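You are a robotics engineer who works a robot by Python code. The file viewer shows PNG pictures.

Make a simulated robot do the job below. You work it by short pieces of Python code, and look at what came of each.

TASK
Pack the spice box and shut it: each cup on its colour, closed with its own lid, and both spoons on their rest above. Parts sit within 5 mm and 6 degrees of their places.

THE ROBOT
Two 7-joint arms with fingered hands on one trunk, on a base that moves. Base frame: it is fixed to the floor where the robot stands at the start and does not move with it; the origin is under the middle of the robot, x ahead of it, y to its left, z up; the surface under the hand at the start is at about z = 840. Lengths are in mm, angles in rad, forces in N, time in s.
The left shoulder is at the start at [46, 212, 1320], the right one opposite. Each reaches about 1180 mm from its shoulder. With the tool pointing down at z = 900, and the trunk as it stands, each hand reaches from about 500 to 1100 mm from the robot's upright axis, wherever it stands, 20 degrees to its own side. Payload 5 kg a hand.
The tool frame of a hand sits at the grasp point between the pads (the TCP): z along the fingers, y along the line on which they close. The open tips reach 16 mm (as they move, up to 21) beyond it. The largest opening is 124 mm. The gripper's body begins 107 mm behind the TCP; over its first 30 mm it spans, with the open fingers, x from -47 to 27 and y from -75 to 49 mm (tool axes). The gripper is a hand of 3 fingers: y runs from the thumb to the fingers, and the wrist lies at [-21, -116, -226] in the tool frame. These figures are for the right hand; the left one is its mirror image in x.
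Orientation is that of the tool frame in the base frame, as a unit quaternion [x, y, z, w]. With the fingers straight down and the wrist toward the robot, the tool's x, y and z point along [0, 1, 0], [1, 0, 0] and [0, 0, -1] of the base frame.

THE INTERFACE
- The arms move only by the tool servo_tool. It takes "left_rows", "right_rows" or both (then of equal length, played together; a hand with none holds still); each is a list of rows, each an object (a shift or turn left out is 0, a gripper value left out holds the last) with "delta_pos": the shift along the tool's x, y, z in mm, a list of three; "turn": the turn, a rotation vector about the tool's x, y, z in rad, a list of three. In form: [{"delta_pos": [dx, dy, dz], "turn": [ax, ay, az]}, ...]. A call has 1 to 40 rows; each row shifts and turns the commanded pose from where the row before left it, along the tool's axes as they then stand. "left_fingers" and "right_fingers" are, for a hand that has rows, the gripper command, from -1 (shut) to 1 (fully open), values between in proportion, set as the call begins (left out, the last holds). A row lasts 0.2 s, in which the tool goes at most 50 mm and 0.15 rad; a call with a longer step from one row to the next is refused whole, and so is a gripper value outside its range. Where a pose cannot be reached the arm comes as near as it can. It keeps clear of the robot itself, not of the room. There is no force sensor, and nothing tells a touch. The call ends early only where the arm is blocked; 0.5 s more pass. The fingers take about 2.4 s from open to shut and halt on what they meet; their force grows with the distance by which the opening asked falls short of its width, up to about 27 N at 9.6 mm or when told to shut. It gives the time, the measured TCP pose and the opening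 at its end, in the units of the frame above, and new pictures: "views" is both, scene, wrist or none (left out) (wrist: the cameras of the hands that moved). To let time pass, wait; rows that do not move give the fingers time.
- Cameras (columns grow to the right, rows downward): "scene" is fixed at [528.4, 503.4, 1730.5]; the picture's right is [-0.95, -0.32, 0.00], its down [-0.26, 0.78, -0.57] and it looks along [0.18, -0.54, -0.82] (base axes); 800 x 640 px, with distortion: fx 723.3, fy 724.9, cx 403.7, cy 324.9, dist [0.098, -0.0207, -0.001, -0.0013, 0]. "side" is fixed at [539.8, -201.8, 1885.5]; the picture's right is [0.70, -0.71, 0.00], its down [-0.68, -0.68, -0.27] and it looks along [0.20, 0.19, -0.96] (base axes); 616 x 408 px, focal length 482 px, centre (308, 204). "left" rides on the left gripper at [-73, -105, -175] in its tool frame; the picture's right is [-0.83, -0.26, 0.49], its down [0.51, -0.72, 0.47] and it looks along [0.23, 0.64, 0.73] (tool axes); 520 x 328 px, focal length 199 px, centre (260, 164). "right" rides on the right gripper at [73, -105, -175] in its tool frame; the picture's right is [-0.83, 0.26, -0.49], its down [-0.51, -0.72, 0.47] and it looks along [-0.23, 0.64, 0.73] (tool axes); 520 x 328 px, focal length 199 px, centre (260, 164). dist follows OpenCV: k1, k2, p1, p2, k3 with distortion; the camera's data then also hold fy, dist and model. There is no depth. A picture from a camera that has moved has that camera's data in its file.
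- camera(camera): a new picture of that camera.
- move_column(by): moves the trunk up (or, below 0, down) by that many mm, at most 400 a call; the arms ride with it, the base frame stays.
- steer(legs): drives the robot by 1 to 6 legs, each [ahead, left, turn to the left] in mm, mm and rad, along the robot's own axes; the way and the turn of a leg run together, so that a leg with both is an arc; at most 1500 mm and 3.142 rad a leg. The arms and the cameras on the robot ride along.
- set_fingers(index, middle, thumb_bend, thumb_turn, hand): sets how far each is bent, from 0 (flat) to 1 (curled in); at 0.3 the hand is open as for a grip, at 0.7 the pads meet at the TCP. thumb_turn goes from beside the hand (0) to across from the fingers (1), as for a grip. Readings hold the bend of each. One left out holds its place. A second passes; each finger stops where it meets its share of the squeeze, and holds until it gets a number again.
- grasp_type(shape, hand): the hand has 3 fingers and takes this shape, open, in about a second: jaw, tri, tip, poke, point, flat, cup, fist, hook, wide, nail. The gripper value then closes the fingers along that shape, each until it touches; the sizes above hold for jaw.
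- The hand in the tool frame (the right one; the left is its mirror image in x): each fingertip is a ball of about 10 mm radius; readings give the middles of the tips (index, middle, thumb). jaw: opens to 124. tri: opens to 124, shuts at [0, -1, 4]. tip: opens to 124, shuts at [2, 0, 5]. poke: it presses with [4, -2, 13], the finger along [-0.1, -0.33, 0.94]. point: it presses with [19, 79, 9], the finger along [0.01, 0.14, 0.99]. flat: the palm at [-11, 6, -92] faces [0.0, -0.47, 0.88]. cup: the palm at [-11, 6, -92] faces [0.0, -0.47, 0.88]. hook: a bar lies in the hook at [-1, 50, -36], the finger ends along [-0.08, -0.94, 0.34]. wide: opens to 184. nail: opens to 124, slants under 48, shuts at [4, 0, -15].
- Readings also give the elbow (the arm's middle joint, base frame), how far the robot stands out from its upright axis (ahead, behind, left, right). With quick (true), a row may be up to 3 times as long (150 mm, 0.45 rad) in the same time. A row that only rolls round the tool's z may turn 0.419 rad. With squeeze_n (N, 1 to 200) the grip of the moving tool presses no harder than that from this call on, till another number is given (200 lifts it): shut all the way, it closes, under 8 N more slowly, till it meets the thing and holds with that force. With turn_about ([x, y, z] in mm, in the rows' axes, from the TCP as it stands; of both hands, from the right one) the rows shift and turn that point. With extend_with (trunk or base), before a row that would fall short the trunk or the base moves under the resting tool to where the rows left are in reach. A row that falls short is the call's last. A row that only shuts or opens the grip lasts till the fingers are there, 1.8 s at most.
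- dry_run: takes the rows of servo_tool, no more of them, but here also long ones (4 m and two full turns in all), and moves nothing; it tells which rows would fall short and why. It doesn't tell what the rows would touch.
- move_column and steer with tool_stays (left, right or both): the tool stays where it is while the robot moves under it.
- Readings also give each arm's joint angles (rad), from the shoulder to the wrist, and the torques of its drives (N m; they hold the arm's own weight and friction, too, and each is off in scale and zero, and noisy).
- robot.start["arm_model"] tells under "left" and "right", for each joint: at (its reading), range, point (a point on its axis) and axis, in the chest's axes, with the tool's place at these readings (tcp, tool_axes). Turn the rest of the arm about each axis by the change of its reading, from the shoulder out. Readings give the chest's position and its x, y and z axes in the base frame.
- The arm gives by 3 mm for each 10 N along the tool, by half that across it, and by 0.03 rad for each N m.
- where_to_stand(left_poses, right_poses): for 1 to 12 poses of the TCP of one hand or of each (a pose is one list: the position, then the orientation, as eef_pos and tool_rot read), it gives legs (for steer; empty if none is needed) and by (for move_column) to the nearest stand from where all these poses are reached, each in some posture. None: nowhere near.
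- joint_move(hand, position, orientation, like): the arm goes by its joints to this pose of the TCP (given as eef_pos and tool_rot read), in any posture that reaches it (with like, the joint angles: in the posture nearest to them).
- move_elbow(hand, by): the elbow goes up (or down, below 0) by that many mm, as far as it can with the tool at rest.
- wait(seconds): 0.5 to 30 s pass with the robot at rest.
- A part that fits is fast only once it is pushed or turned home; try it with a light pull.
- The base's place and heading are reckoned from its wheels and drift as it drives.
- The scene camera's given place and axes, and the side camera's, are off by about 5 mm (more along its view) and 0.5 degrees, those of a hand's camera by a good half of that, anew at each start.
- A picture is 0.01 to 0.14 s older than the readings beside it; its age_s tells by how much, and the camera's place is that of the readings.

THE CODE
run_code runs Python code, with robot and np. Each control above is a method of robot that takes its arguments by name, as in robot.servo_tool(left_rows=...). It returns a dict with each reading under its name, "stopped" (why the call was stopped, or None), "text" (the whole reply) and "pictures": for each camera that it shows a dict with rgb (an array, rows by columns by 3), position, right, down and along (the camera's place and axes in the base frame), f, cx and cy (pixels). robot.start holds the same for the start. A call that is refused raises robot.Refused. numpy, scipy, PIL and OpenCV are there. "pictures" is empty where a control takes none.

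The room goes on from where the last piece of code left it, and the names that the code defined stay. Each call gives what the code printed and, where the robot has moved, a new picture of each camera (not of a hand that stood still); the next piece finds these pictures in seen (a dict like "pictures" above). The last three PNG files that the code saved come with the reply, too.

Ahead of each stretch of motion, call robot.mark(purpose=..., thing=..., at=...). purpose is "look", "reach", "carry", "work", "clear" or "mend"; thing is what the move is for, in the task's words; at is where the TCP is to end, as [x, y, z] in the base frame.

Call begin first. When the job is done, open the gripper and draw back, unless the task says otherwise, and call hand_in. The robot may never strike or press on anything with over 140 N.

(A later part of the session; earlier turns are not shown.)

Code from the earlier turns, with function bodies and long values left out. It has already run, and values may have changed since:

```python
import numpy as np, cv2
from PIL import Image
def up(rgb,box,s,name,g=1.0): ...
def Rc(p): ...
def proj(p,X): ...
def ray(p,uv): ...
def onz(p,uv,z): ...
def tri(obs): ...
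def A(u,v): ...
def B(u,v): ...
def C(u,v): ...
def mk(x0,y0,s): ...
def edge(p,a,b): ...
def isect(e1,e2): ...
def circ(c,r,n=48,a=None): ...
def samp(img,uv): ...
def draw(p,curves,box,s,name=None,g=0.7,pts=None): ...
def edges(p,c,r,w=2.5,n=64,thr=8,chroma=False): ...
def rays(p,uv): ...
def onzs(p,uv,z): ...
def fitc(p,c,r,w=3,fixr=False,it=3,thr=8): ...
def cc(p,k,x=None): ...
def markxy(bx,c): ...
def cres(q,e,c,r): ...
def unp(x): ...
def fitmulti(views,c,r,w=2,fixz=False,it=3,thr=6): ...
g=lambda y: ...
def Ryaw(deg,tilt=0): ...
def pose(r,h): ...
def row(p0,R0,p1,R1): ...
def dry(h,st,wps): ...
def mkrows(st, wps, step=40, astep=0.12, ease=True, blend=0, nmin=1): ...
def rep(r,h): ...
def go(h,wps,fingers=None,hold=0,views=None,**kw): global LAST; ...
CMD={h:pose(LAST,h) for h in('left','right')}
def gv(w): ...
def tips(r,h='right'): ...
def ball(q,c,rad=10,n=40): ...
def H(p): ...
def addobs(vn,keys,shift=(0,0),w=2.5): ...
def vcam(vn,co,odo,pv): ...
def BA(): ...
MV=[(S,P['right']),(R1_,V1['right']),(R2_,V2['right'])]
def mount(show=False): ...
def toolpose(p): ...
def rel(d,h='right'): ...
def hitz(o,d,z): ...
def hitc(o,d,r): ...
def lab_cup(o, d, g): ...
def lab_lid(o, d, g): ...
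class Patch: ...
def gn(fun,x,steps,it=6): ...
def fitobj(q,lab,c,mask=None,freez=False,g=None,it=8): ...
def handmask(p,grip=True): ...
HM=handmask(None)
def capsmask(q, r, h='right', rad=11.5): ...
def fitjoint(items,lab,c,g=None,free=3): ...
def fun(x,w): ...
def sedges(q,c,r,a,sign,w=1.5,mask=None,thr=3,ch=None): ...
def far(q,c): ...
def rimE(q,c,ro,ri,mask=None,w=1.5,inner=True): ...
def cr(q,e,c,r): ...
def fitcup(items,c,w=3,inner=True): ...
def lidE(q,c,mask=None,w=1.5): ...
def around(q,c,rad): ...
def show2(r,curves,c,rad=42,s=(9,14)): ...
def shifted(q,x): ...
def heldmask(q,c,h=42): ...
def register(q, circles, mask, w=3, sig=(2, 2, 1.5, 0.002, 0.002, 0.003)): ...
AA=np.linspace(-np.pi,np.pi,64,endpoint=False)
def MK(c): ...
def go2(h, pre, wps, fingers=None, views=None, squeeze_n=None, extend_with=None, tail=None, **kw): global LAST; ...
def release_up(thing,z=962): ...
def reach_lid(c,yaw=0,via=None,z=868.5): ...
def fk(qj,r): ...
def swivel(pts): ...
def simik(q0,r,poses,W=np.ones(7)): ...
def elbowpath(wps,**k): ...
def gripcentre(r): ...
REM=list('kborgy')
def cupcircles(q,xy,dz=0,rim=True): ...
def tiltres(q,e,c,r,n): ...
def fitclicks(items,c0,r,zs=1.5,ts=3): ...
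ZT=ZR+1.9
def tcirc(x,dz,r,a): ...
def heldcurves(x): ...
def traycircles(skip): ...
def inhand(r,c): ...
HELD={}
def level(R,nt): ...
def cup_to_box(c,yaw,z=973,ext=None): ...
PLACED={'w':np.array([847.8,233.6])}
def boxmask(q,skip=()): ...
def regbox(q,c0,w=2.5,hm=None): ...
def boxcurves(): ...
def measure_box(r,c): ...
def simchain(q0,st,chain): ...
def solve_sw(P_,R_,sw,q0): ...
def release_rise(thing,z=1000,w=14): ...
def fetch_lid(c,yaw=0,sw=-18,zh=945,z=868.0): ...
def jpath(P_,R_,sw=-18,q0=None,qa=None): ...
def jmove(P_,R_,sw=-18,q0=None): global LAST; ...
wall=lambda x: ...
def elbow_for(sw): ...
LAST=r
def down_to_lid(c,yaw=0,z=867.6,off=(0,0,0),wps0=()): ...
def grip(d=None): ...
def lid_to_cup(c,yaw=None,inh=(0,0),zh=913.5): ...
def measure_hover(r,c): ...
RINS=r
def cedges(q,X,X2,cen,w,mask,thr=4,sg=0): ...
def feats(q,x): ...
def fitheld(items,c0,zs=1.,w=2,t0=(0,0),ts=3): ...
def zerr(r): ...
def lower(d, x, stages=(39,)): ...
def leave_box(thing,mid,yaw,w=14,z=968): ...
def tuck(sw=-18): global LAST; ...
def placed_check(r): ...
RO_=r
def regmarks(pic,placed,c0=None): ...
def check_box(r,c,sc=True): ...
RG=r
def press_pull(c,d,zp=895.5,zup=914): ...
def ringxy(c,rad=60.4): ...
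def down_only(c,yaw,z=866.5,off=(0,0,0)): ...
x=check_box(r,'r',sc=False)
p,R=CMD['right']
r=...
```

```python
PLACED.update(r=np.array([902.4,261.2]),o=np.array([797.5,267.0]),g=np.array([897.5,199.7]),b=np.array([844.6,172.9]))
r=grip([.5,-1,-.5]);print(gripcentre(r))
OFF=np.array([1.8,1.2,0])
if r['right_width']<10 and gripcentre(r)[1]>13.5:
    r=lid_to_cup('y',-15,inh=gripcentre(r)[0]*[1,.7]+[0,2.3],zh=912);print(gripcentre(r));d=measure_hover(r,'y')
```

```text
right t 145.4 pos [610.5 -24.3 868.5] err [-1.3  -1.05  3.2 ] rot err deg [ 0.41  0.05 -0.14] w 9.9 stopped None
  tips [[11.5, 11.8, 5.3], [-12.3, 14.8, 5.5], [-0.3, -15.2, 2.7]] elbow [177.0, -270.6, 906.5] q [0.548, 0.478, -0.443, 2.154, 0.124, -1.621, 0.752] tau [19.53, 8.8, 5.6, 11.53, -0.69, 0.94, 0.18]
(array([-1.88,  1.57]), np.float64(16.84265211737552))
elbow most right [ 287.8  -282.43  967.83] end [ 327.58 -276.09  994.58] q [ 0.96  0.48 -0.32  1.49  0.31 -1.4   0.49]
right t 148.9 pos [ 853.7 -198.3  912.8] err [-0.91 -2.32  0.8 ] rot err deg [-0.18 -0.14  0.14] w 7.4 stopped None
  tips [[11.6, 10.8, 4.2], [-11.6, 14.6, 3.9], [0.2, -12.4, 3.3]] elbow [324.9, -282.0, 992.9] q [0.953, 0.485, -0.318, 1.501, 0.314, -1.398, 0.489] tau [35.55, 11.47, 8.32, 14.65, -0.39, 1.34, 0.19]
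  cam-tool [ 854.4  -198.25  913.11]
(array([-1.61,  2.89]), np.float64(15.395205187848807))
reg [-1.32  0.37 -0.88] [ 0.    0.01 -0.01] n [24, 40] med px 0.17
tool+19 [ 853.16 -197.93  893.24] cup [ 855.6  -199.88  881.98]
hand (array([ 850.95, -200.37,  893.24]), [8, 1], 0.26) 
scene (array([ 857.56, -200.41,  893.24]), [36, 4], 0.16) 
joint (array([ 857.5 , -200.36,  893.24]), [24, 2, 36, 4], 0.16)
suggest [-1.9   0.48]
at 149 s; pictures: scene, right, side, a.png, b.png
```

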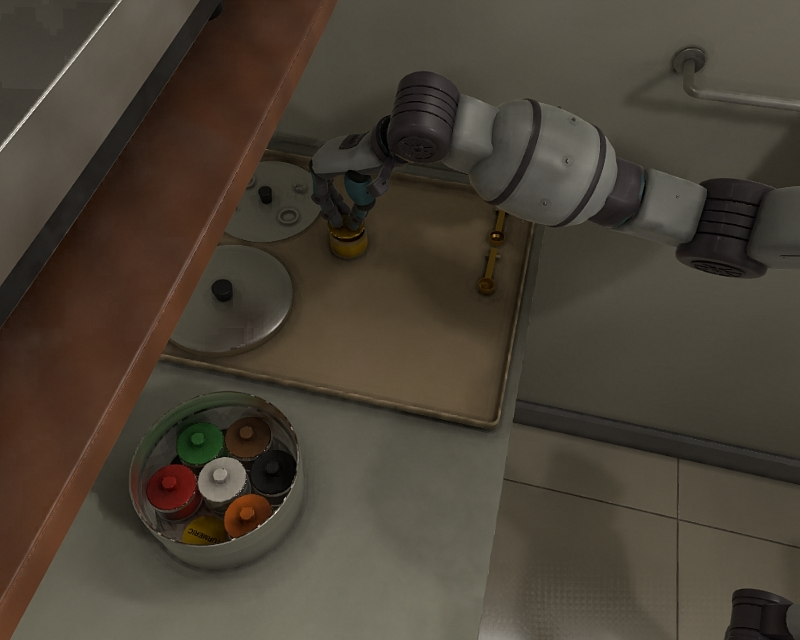

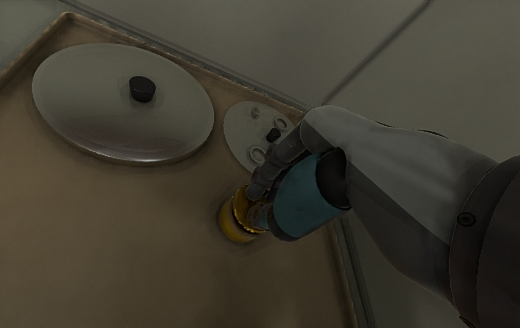

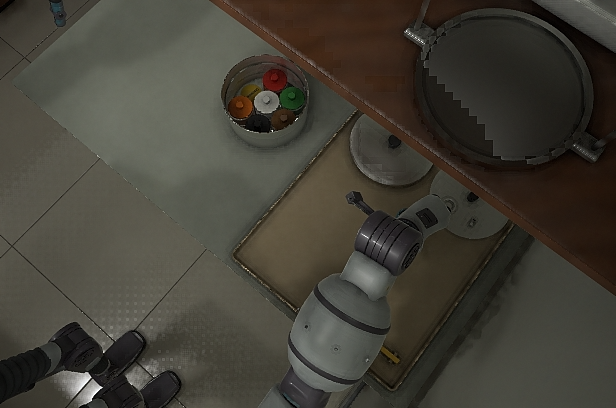

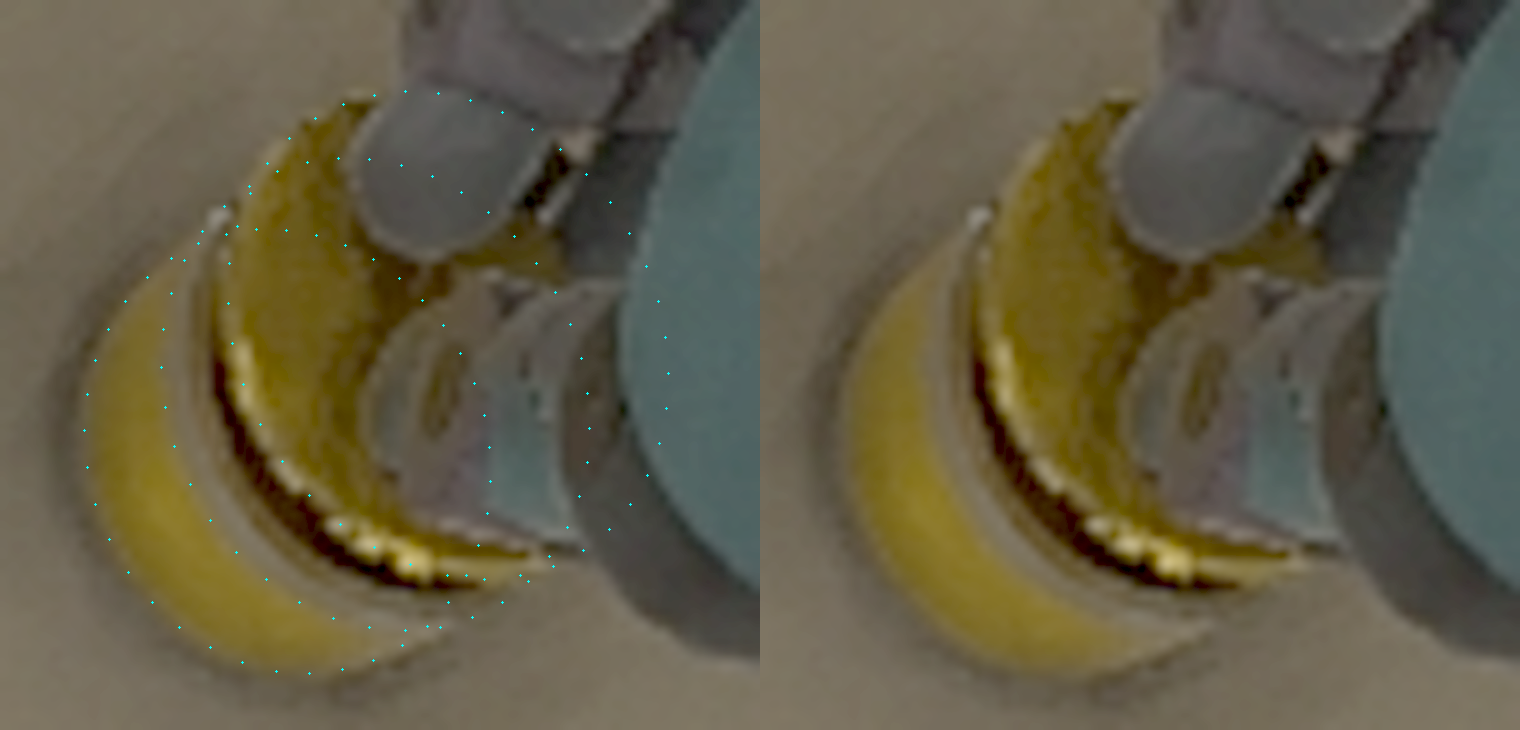

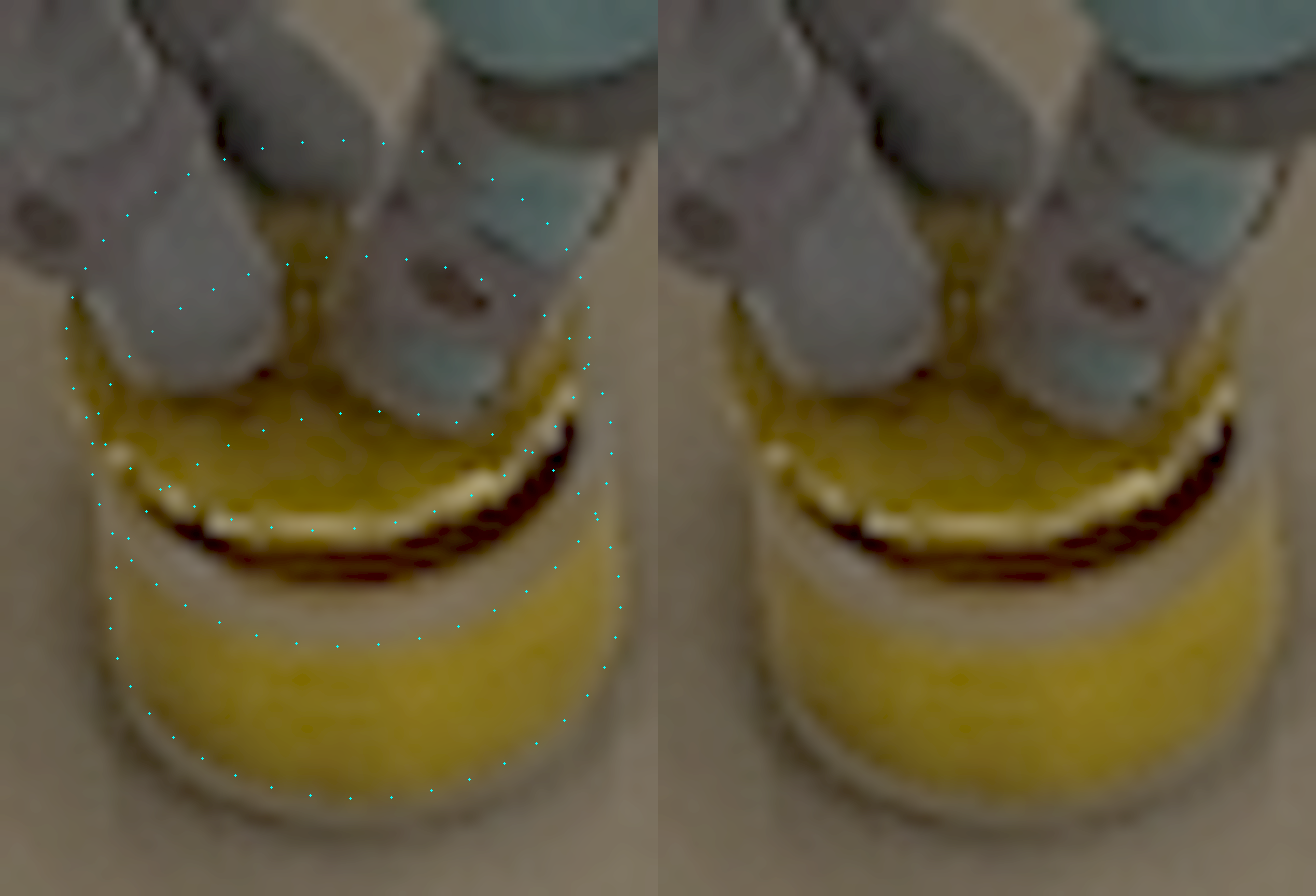

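```python
RYH=r
r=press_pull('y',[-1.6,.4],zp=894.5,zup=913)
x=inhand(r,'y')
```

```text
right t 150.0 pos [ 851.  -198.   903.5] err [-2.01 -2.42  9.  ] rot err deg [-0.15 -0.55  0.05] w 7.4 stopped None
  tips [[11.6, 10.8, 4.2], [-11.6, 14.6, 3.9], [0.2, -12.4, 3.3]] elbow [322.1, -276.8, 991.2] q [0.935, 0.482, -0.316, 1.499, 0.307, -1.377, 0.492] tau [23.45, 8.97, 3.0, 6.94, 0.64, -0.11, -0.1]
  cam-tool [ 850.51 -197.04  903.21]
right t 151.1 pos [ 849.8 -196.9  913.6] err [-3.21 -1.32  0.6 ] rot err deg [-0.11 -0.23  0.05] w 7.3 stopped None
  tips [[11.6, 10.8, 4.2], [-11.6, 14.6, 3.9], [0.2, -12.4, 3.3]] elbow [323.5, -278.1, 988.3] q [0.948, 0.485, -0.312, 1.513, 0.312, -1.405, 0.49] tau [35.31, 11.27, 7.9, 14.34, -0.37, 1.2, 0.08]
  cam-tool [ 850.12 -196.6   914.42]
held top [ 856.29 -198.74  895.71] bottom [ 856.81 -196.49  855.78] tilt [-0.74 -3.22] n [25, 36, 40, 2] med 0.37
held top [ 854.58 -199.09  895.43] bottom [ 857.74 -200.85  855.59] tilt [-4.55  2.53] n [26, 37, 11, 1] med 0.29
held top [ 856.54 -200.23  894.75] bottom [ 857.22 -200.04  854.76] tilt [-0.97 -0.28] n [3, 36, 20, 1, 25, 34, 35, 3] med 0.38
middle in tool [-1.59  7.21 39.71] axis in tool [-0.62 -0.54]
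at 151 s; pictures: scene, side, c.png, a.png, b.png
```

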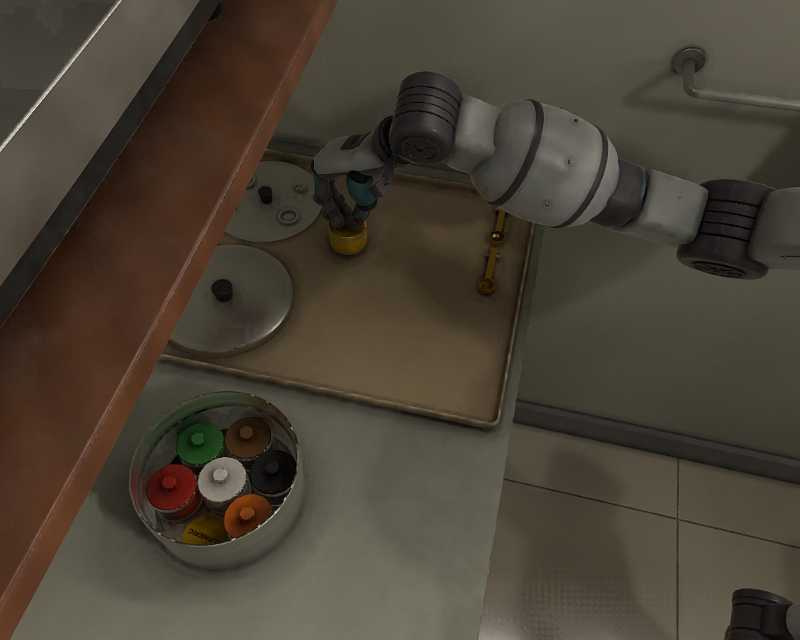

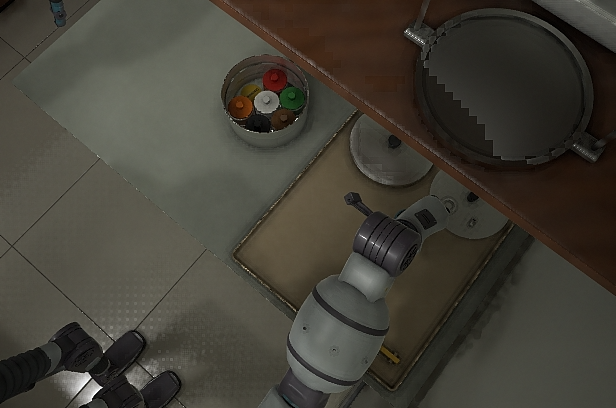

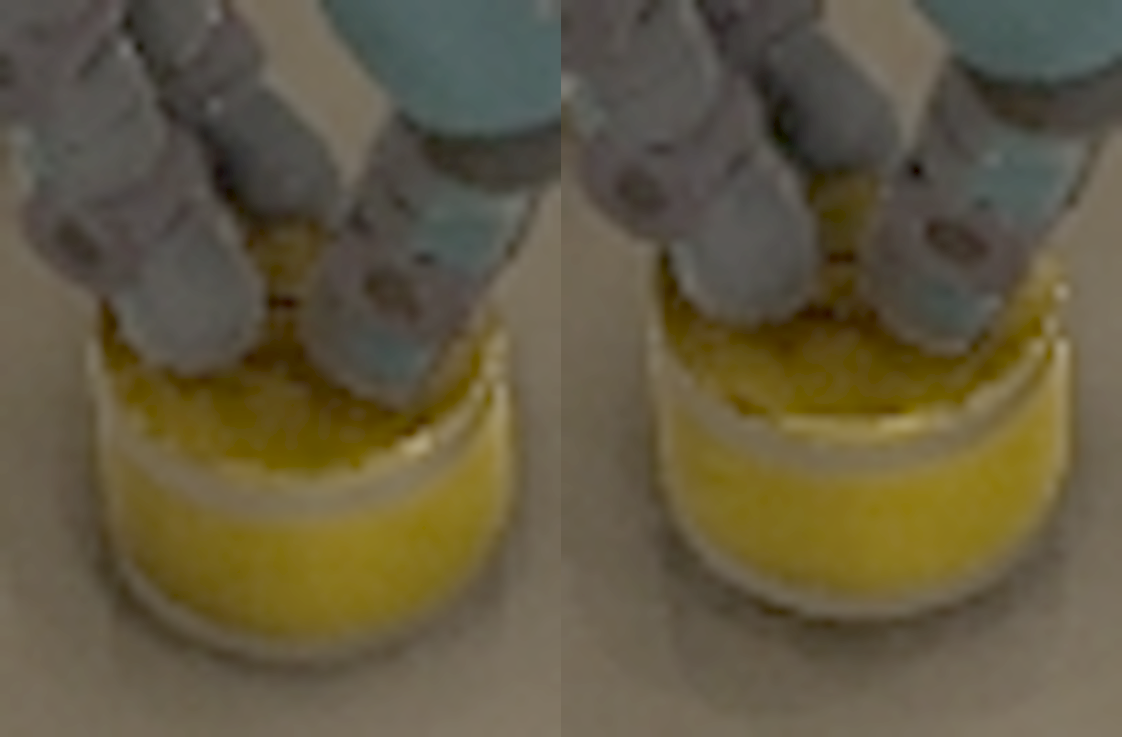

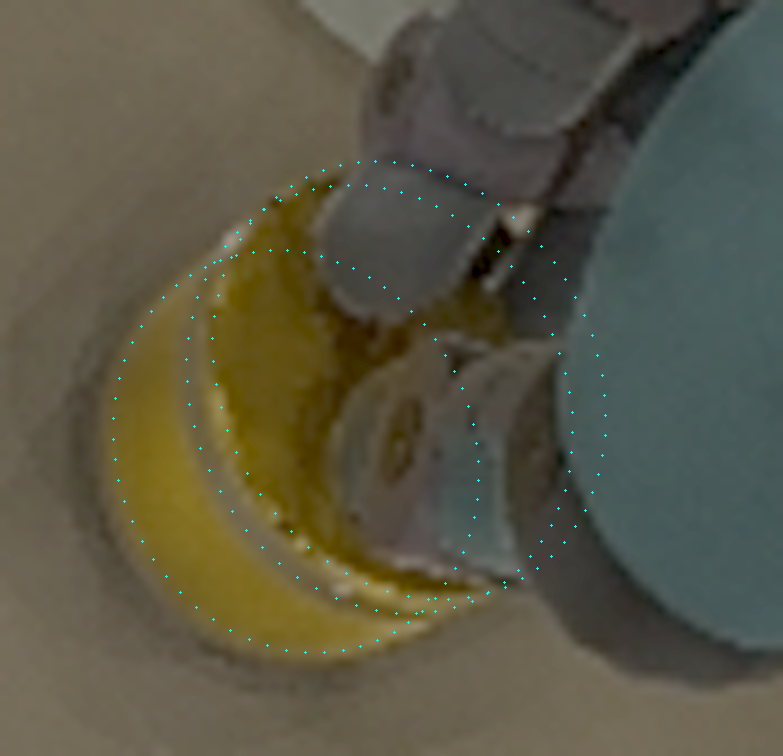

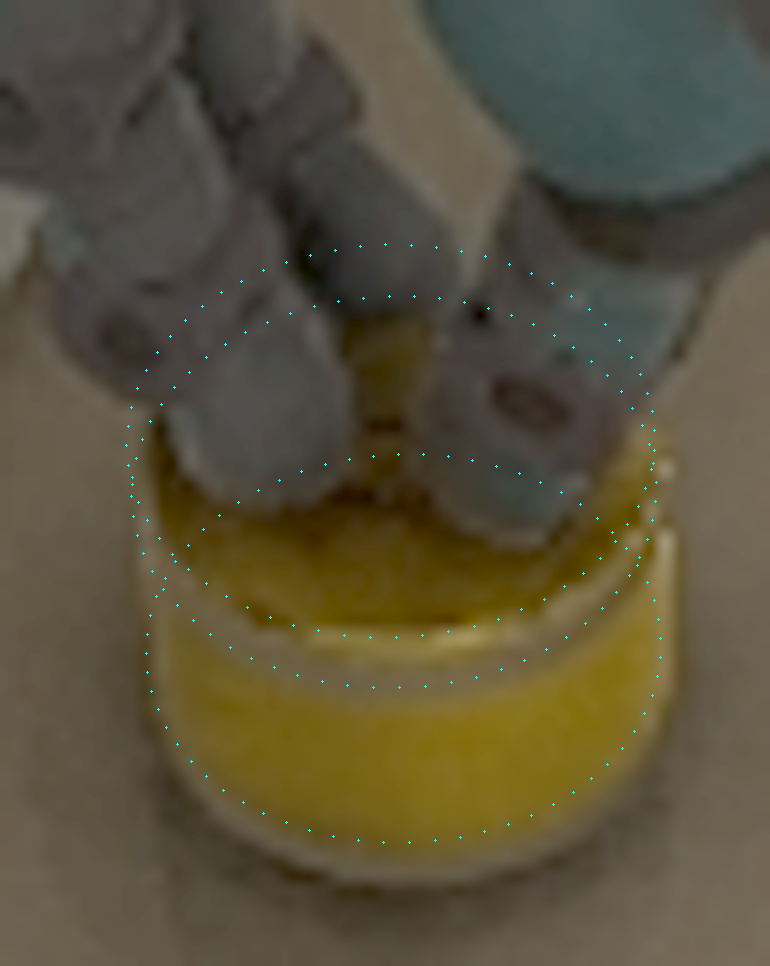

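```python
def inhand2(r,c0,w=2.5):
    V=r['pictures'];q=cc(V['right'],'right');qs=cc(V['scene'],'scene');ms=capsmask(qs,r);tp,Rt=toolpose(V['right'])
    c0=np.array(c0,float)
    xs=fitheld([(qs,ms)],c0,zs=.2,w=w);xh=fitheld([(q,HM)],c0,zs=.2,w=w)
    draw(q,heldcurves(xh),around(q,c0,40),9,'a.png',g=.55);draw(qs,heldcurves(xs),around(qs,c0,40),14,'b.png',g=.55)
    _,cb,n=tcirc(xh,-40,1,AA[:1]);HELD.update(top=H(q)@(xh[:3]-q['position']),n=H(q)@n)
    HELD['tool']=Rt.T@((xh[:3]+cb)/2-tp);print('middle in tool',HELD['tool'],'axis in tool',np.degrees(Rt.T@n)[:2])
inhand2(r,[854.5,-198.5,914.4-19.6])
```

```text
held top [ 853.85 -198.63  894.8 ] bottom [ 858.4  -199.26  855.07] tilt [-6.57  0.91] n [32, 37, 32, 3] med 0.22
held top [ 855.16 -198.93  894.79] bottom [ 857.8  -201.16  854.94] tilt [-3.79  3.21] n [26, 37, 11, 2] med 0.28
middle in tool [-1.61  6.8  39.6 ] axis in tool [ 2.   -4.15]
at 151 s; pictures: a.png, b.png
```

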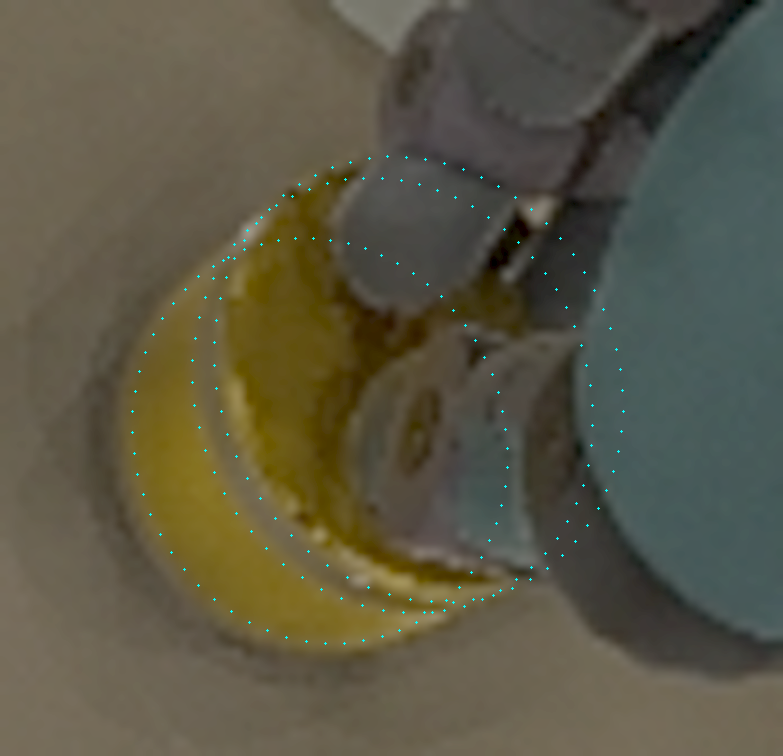

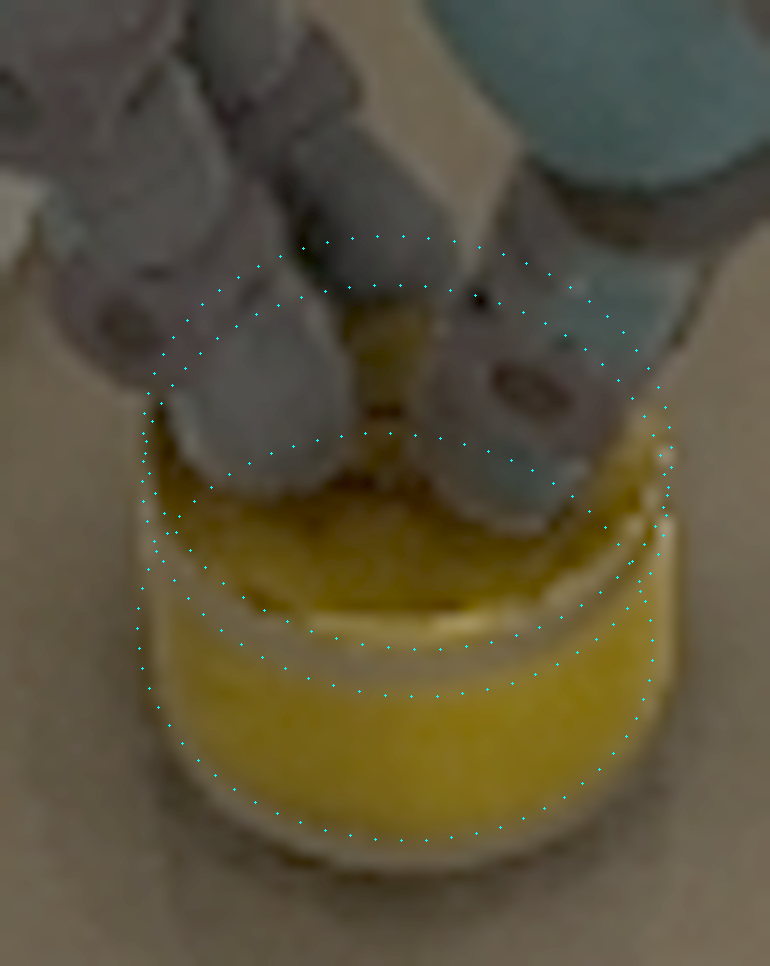

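```python
rp,pp=MV[-2];q0=cc(pp,'right');q1=cc(MV[-1][1],'right');t0=toolpose(pp)[0]
x0=fitheld([(q0,HM)],np.r_[855,-199.5,t0[2]-19.6],zs=.2,w=2.5);print(x0[:3]-t0)
s0=fitheld([(cc(rp['pictures']['scene'],'scene'),capsmask(cc(rp['pictures']['scene'],'scene'),rp))],np.r_[855,-199.5,ZT],zs=.2,w=2.5)
a=draw(q0,[],(212,178,282,250),10,g=.55);b=draw(q1,[],(212,178,282,250),10,g=.55)
Image.fromarray(np.hstack([a,b])).save('a.png')
Image.fromarray(np.dstack([a[...,1],b[...,1],b[...,1]])).save('b.png')
```

```text
held top [ 855.89 -199.84  883.6 ] bottom [ 857.7  -200.71  843.65] tilt [-2.61  1.25] n [24, 34, 17, 2] med 0.28
[  5.37  -2.8  -19.61]
held top [ 856.87 -200.2   883.88] bottom [ 855.25 -199.42  843.92] tilt [ 2.33 -1.12] n [25, 36, 34, 1] med 0.26
at 151 s; pictures: a.png, b.png
```

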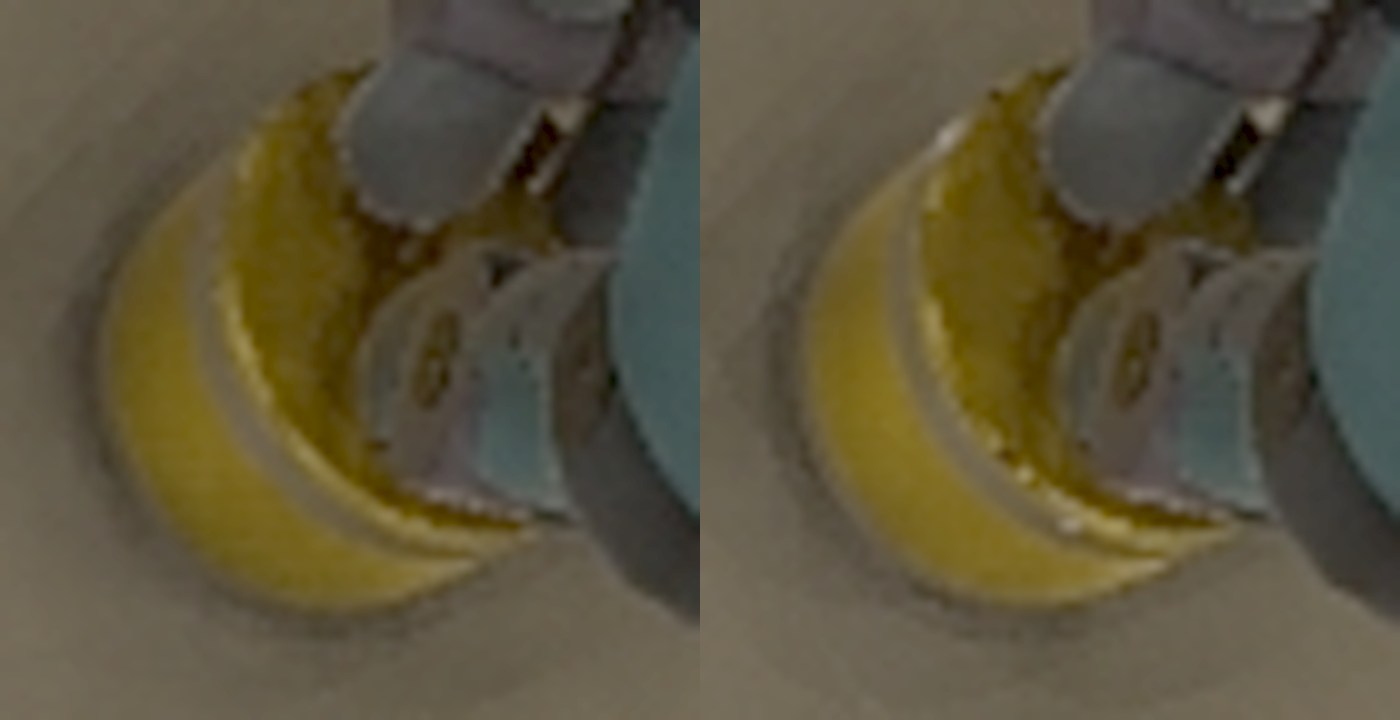

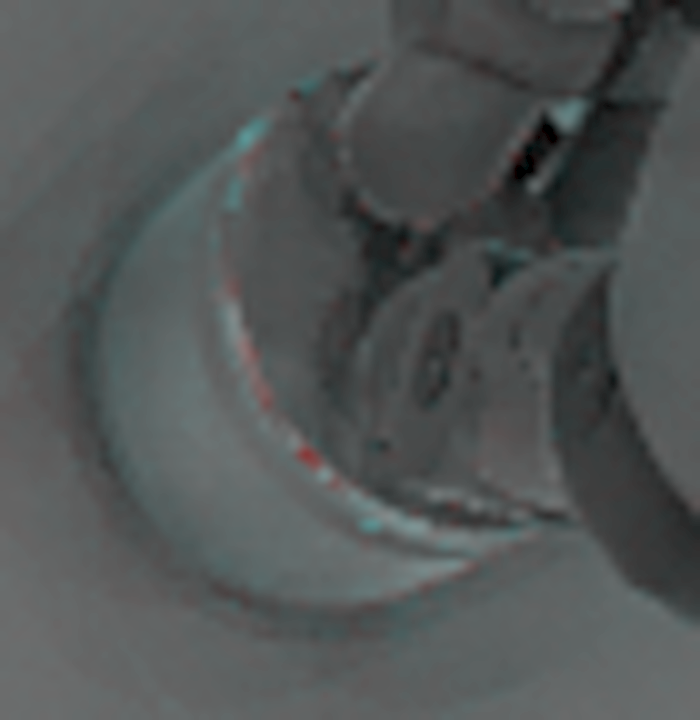

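```python
top=np.array([855.8,-199.8,883.6]);n=np.array([-.005,0,1.]);tp,Rt=toolpose(pp)
HELD.update(top=H(q0)@(top-q0['position']),n=H(q0)@n,tool=Rt.T@(top-20*n-tp));print(HELD)
OFFB=np.array([0.5,1.8,0])
r=cup_to_box('y',-15,z=970)
if r: x=check_box(r,'y')
```

```text
{'top': array([ -4.08,  49.16, 231.21]), 'n': array([ 0.49, -0.48, -0.73]), 'tool': array([-1.29,  5.52, 39.66])}
elbow most right [ 342.13 -279.65 1008.57] end [ 427.46   21.55 1039.27] q [ 1.2  -0.13 -0.71  1.26 -0.06 -1.63  0.92]
right t 155.4 pos [846.1 298.1 971.7] err [-0.61 -0.32  1.7 ] rot err deg [ 0.03 -0.3   0.05] w 7.1 stopped None
  tips [[11.6, 10.8, 4.2], [-11.6, 14.6, 3.9], [0.2, -12.4, 3.3]] elbow [457.5, -23.9, 1075.3] q [1.312, -0.024, -0.92, 1.269, 0.164, -1.627, 1.087] tau [41.33, -3.89, 9.25, 11.52, -1.34, 0.75, 0.17]
  cam-tool [846.35 297.6  971.17]
reg [ 0.1  -1.17 -0.15] [ 0.01 -0.01 -0.02] n [7, 15, 59, 22, 37, 0, 5] med px 0.23
as held before: top [851.72 293.75 951.4 ] bottom [851.86 293.93 911.4 ]
held top [852.52 294.01 951.36] bottom [852.77 293.99 911.36] tilt [-0.35  0.02] n [22, 31, 17, 2] med 0.2
held top [853.12 293.07 951.39] bottom [853.31 293.22 911.39] tilt [-0.28 -0.21] n [7, 23, 9, 2] med 0.17
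target [851.41 294.04] {'w': 60.1, 'k': 104.7, 'b': 121.3, 'o': 60.3, 'g': 105.0, 'r': 60.6}
at 155 s; pictures: scene, right, side, a.png, b.png
```

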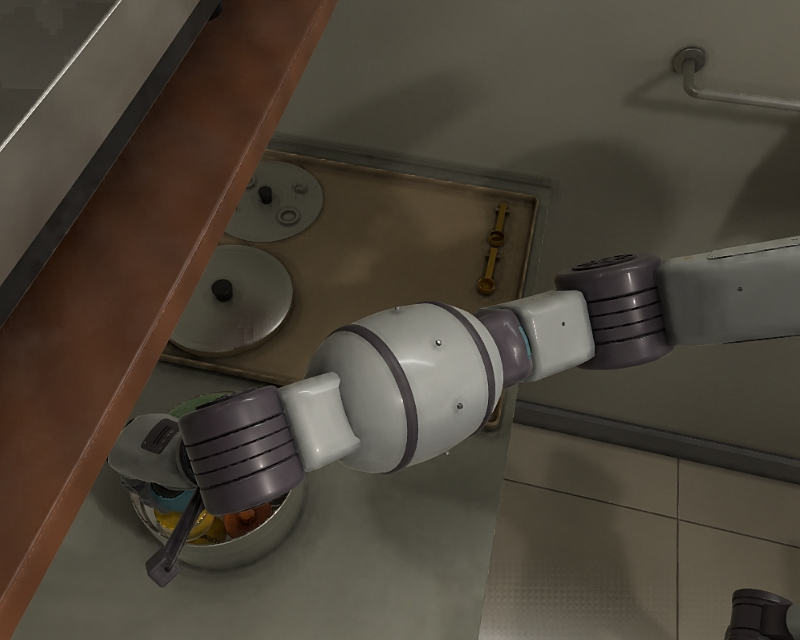

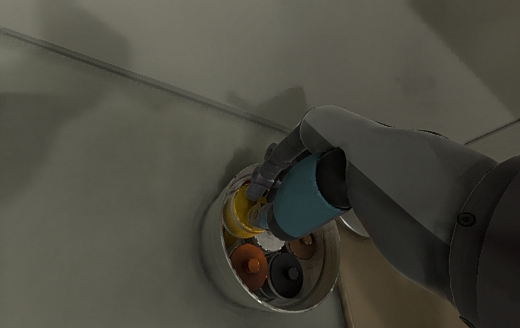

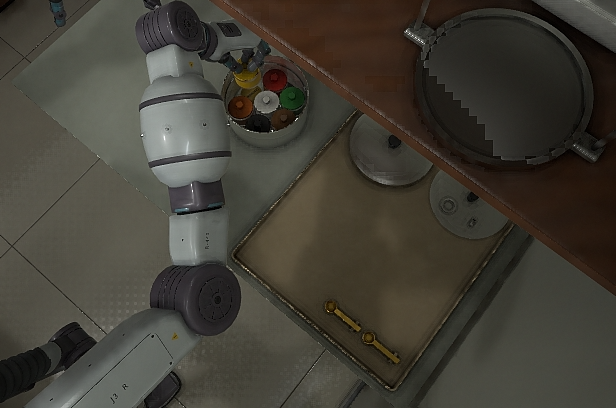

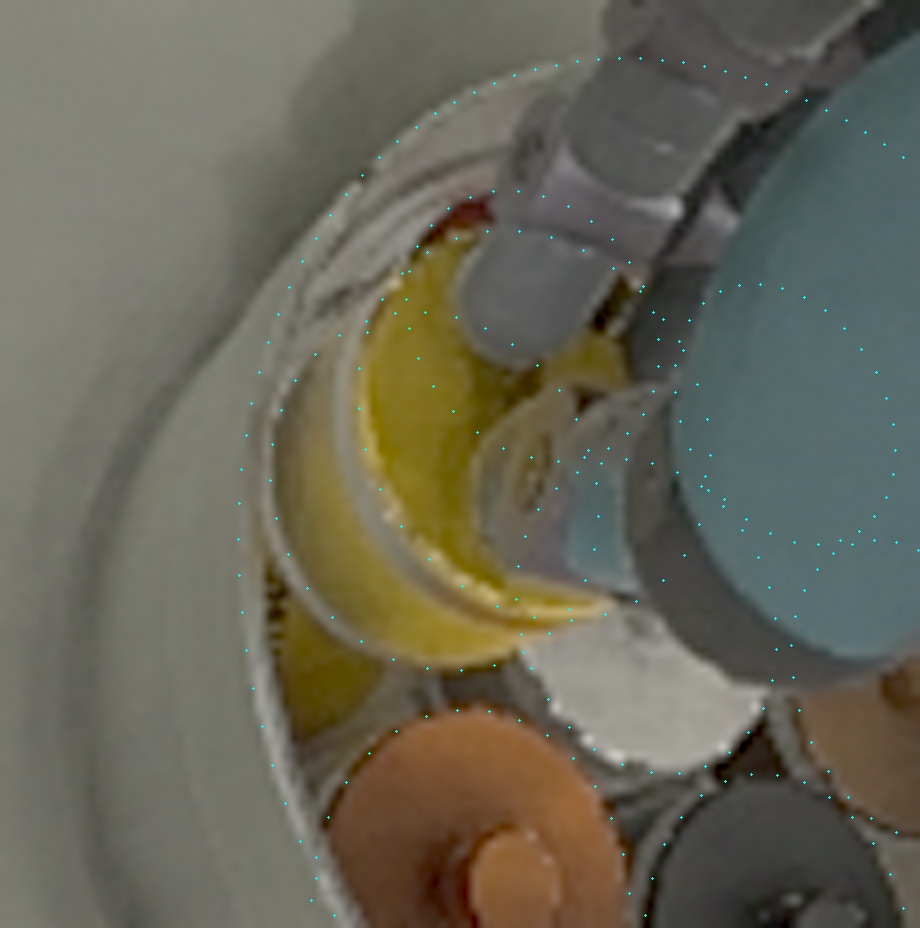

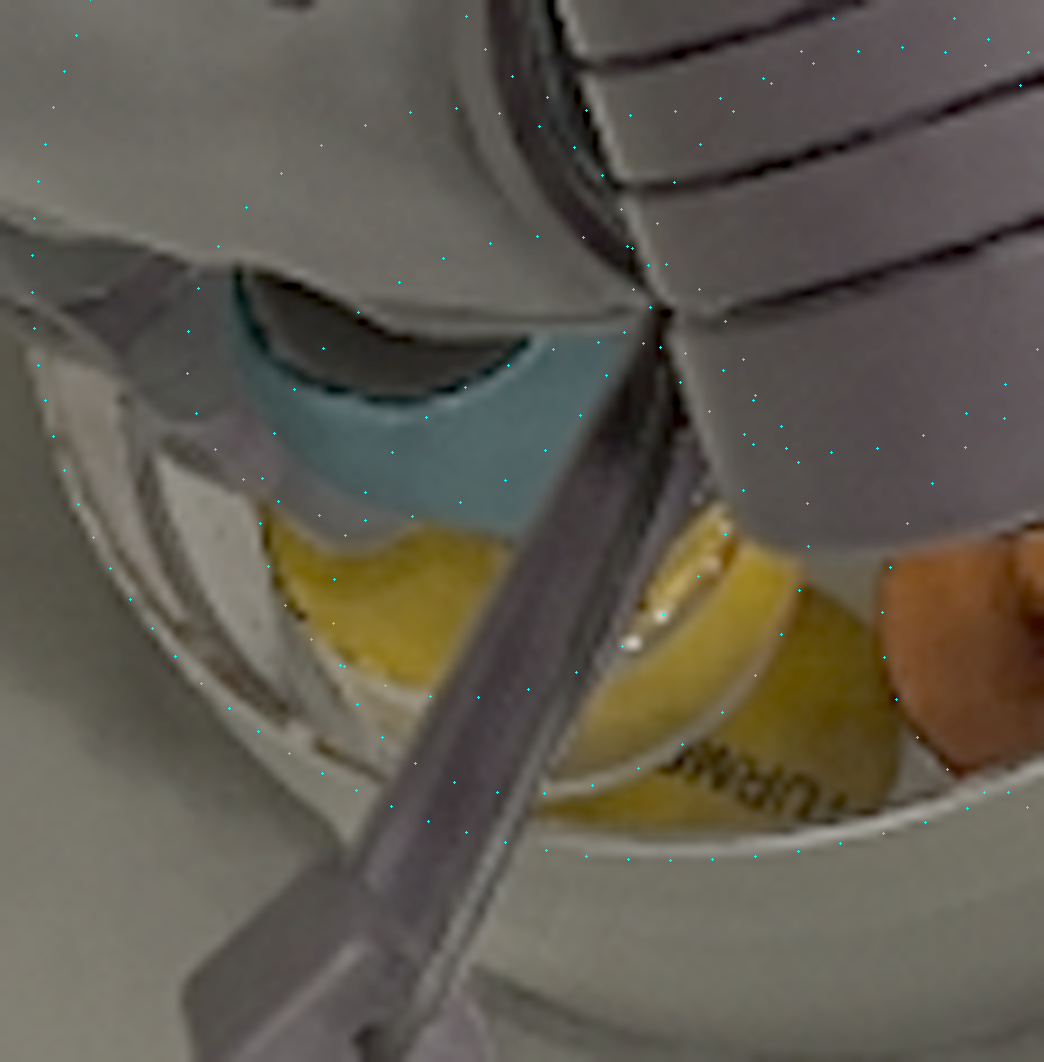

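```python
r=lower([-.9,.1],x,stages=(59,39))
```

```text
right t 156.5 pos [844.6 299.1 956.5] err [-1.21  0.58  0.02] rot err deg [ 0.03 -0.3   0.05] w 7.1 stopped None
  tips [[11.6, 10.8, 4.2], [-11.6, 14.6, 3.9], [0.2, -12.4, 3.3]] elbow [453.3, -24.1, 1070.2] q [1.297, -0.026, -0.925, 1.26, 0.154, -1.609, 1.093] tau [41.25, -4.0, 8.47, 13.14, -1.22, 0.88, 0.11]
  cam-tool [844.19 298.06 956.86]
  ez -1.2
right t 157.6 pos [845.7 297.3 937.2] err [-0.11 -1.22  0.72] rot err deg [ 0.03 -0.3   0.05] w 7.1 stopped None
  tips [[11.6, 10.8, 4.2], [-11.6, 14.6, 3.9], [0.2, -12.4, 3.3]] elbow [448.0, -27.2, 1063.5] q [1.278, -0.026, -0.93, 1.244, 0.141, -1.581, 1.098] tau [41.13, -5.93, 7.53, 13.55, -1.31, 0.93, 0.16]
  cam-tool [844.9  297.91 938.94]
  ez 0.2
right t 159.0 pos [844.7 296.6 903.4] err [-1.11 -1.92  2.72] rot err deg [ 0.03 -0.3   0.05] w 7.1 stopped None
  tips [[11.6, 10.8, 4.2], [-11.6, 14.6, 3.9], [0.2, -12.4, 3.3]] elbow [440.5, -21.7, 1052.2] q [1.251, -0.021, -0.953, 1.213, 0.131, -1.527, 1.117] tau [40.13, -5.09, 8.63, 12.38, -1.1, 0.84, 0.1]
  cam-tool [845.39 296.22 903.33]
  ez 1.2
at 159 s; pictures: scene, right, side
```

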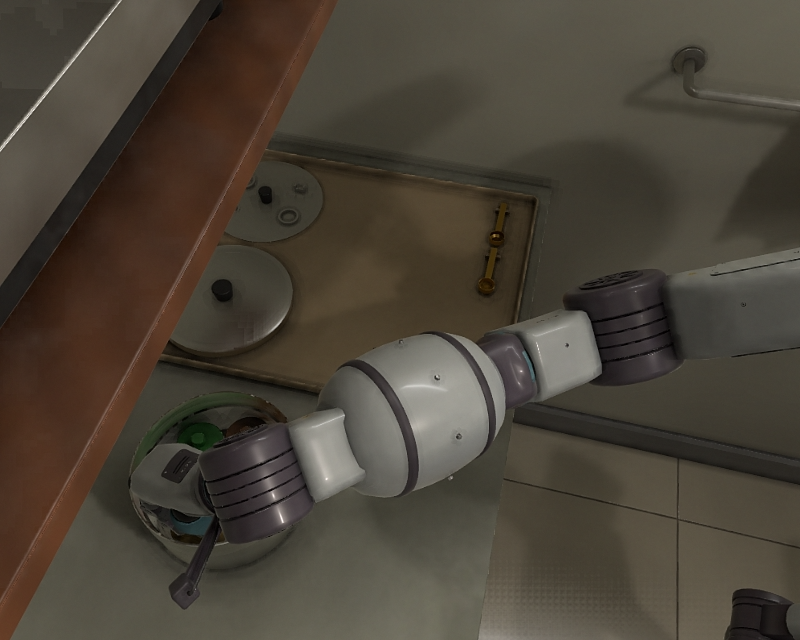

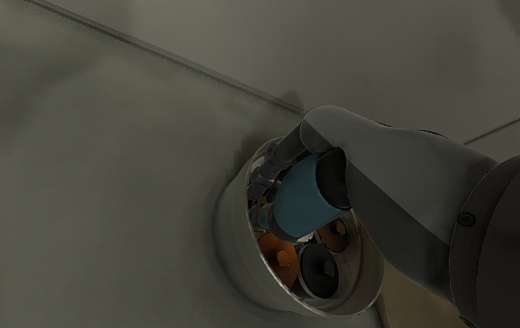

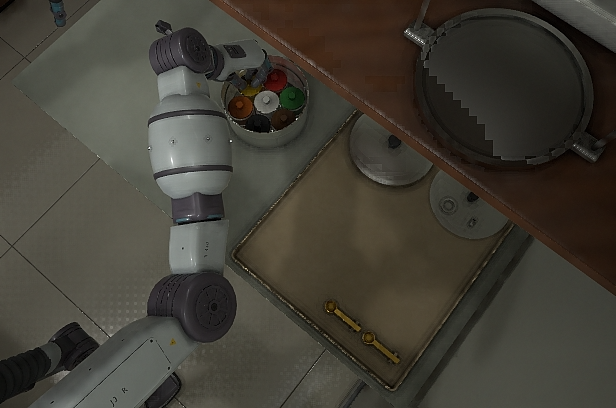

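```python
PLACED['y']=np.array([851.4,293.8]);REM.remove('y')
qi=cc(RINS['pictures']['right'],'right');draw(qi,[],(155,75,280,180),10,'a.png',g=.55)
qg=cc(RG['pictures']['right'],'right');draw(qg,[],(40,255,310,328),5.5,'b.png',g=.55)
qo=cc(RO_['pictures']['right'],'right');draw(qo,[],(195,255,370,320),8,'c.png',g=.55)
```

```text
at 159 s; pictures: a.png, b.png, c.png
```

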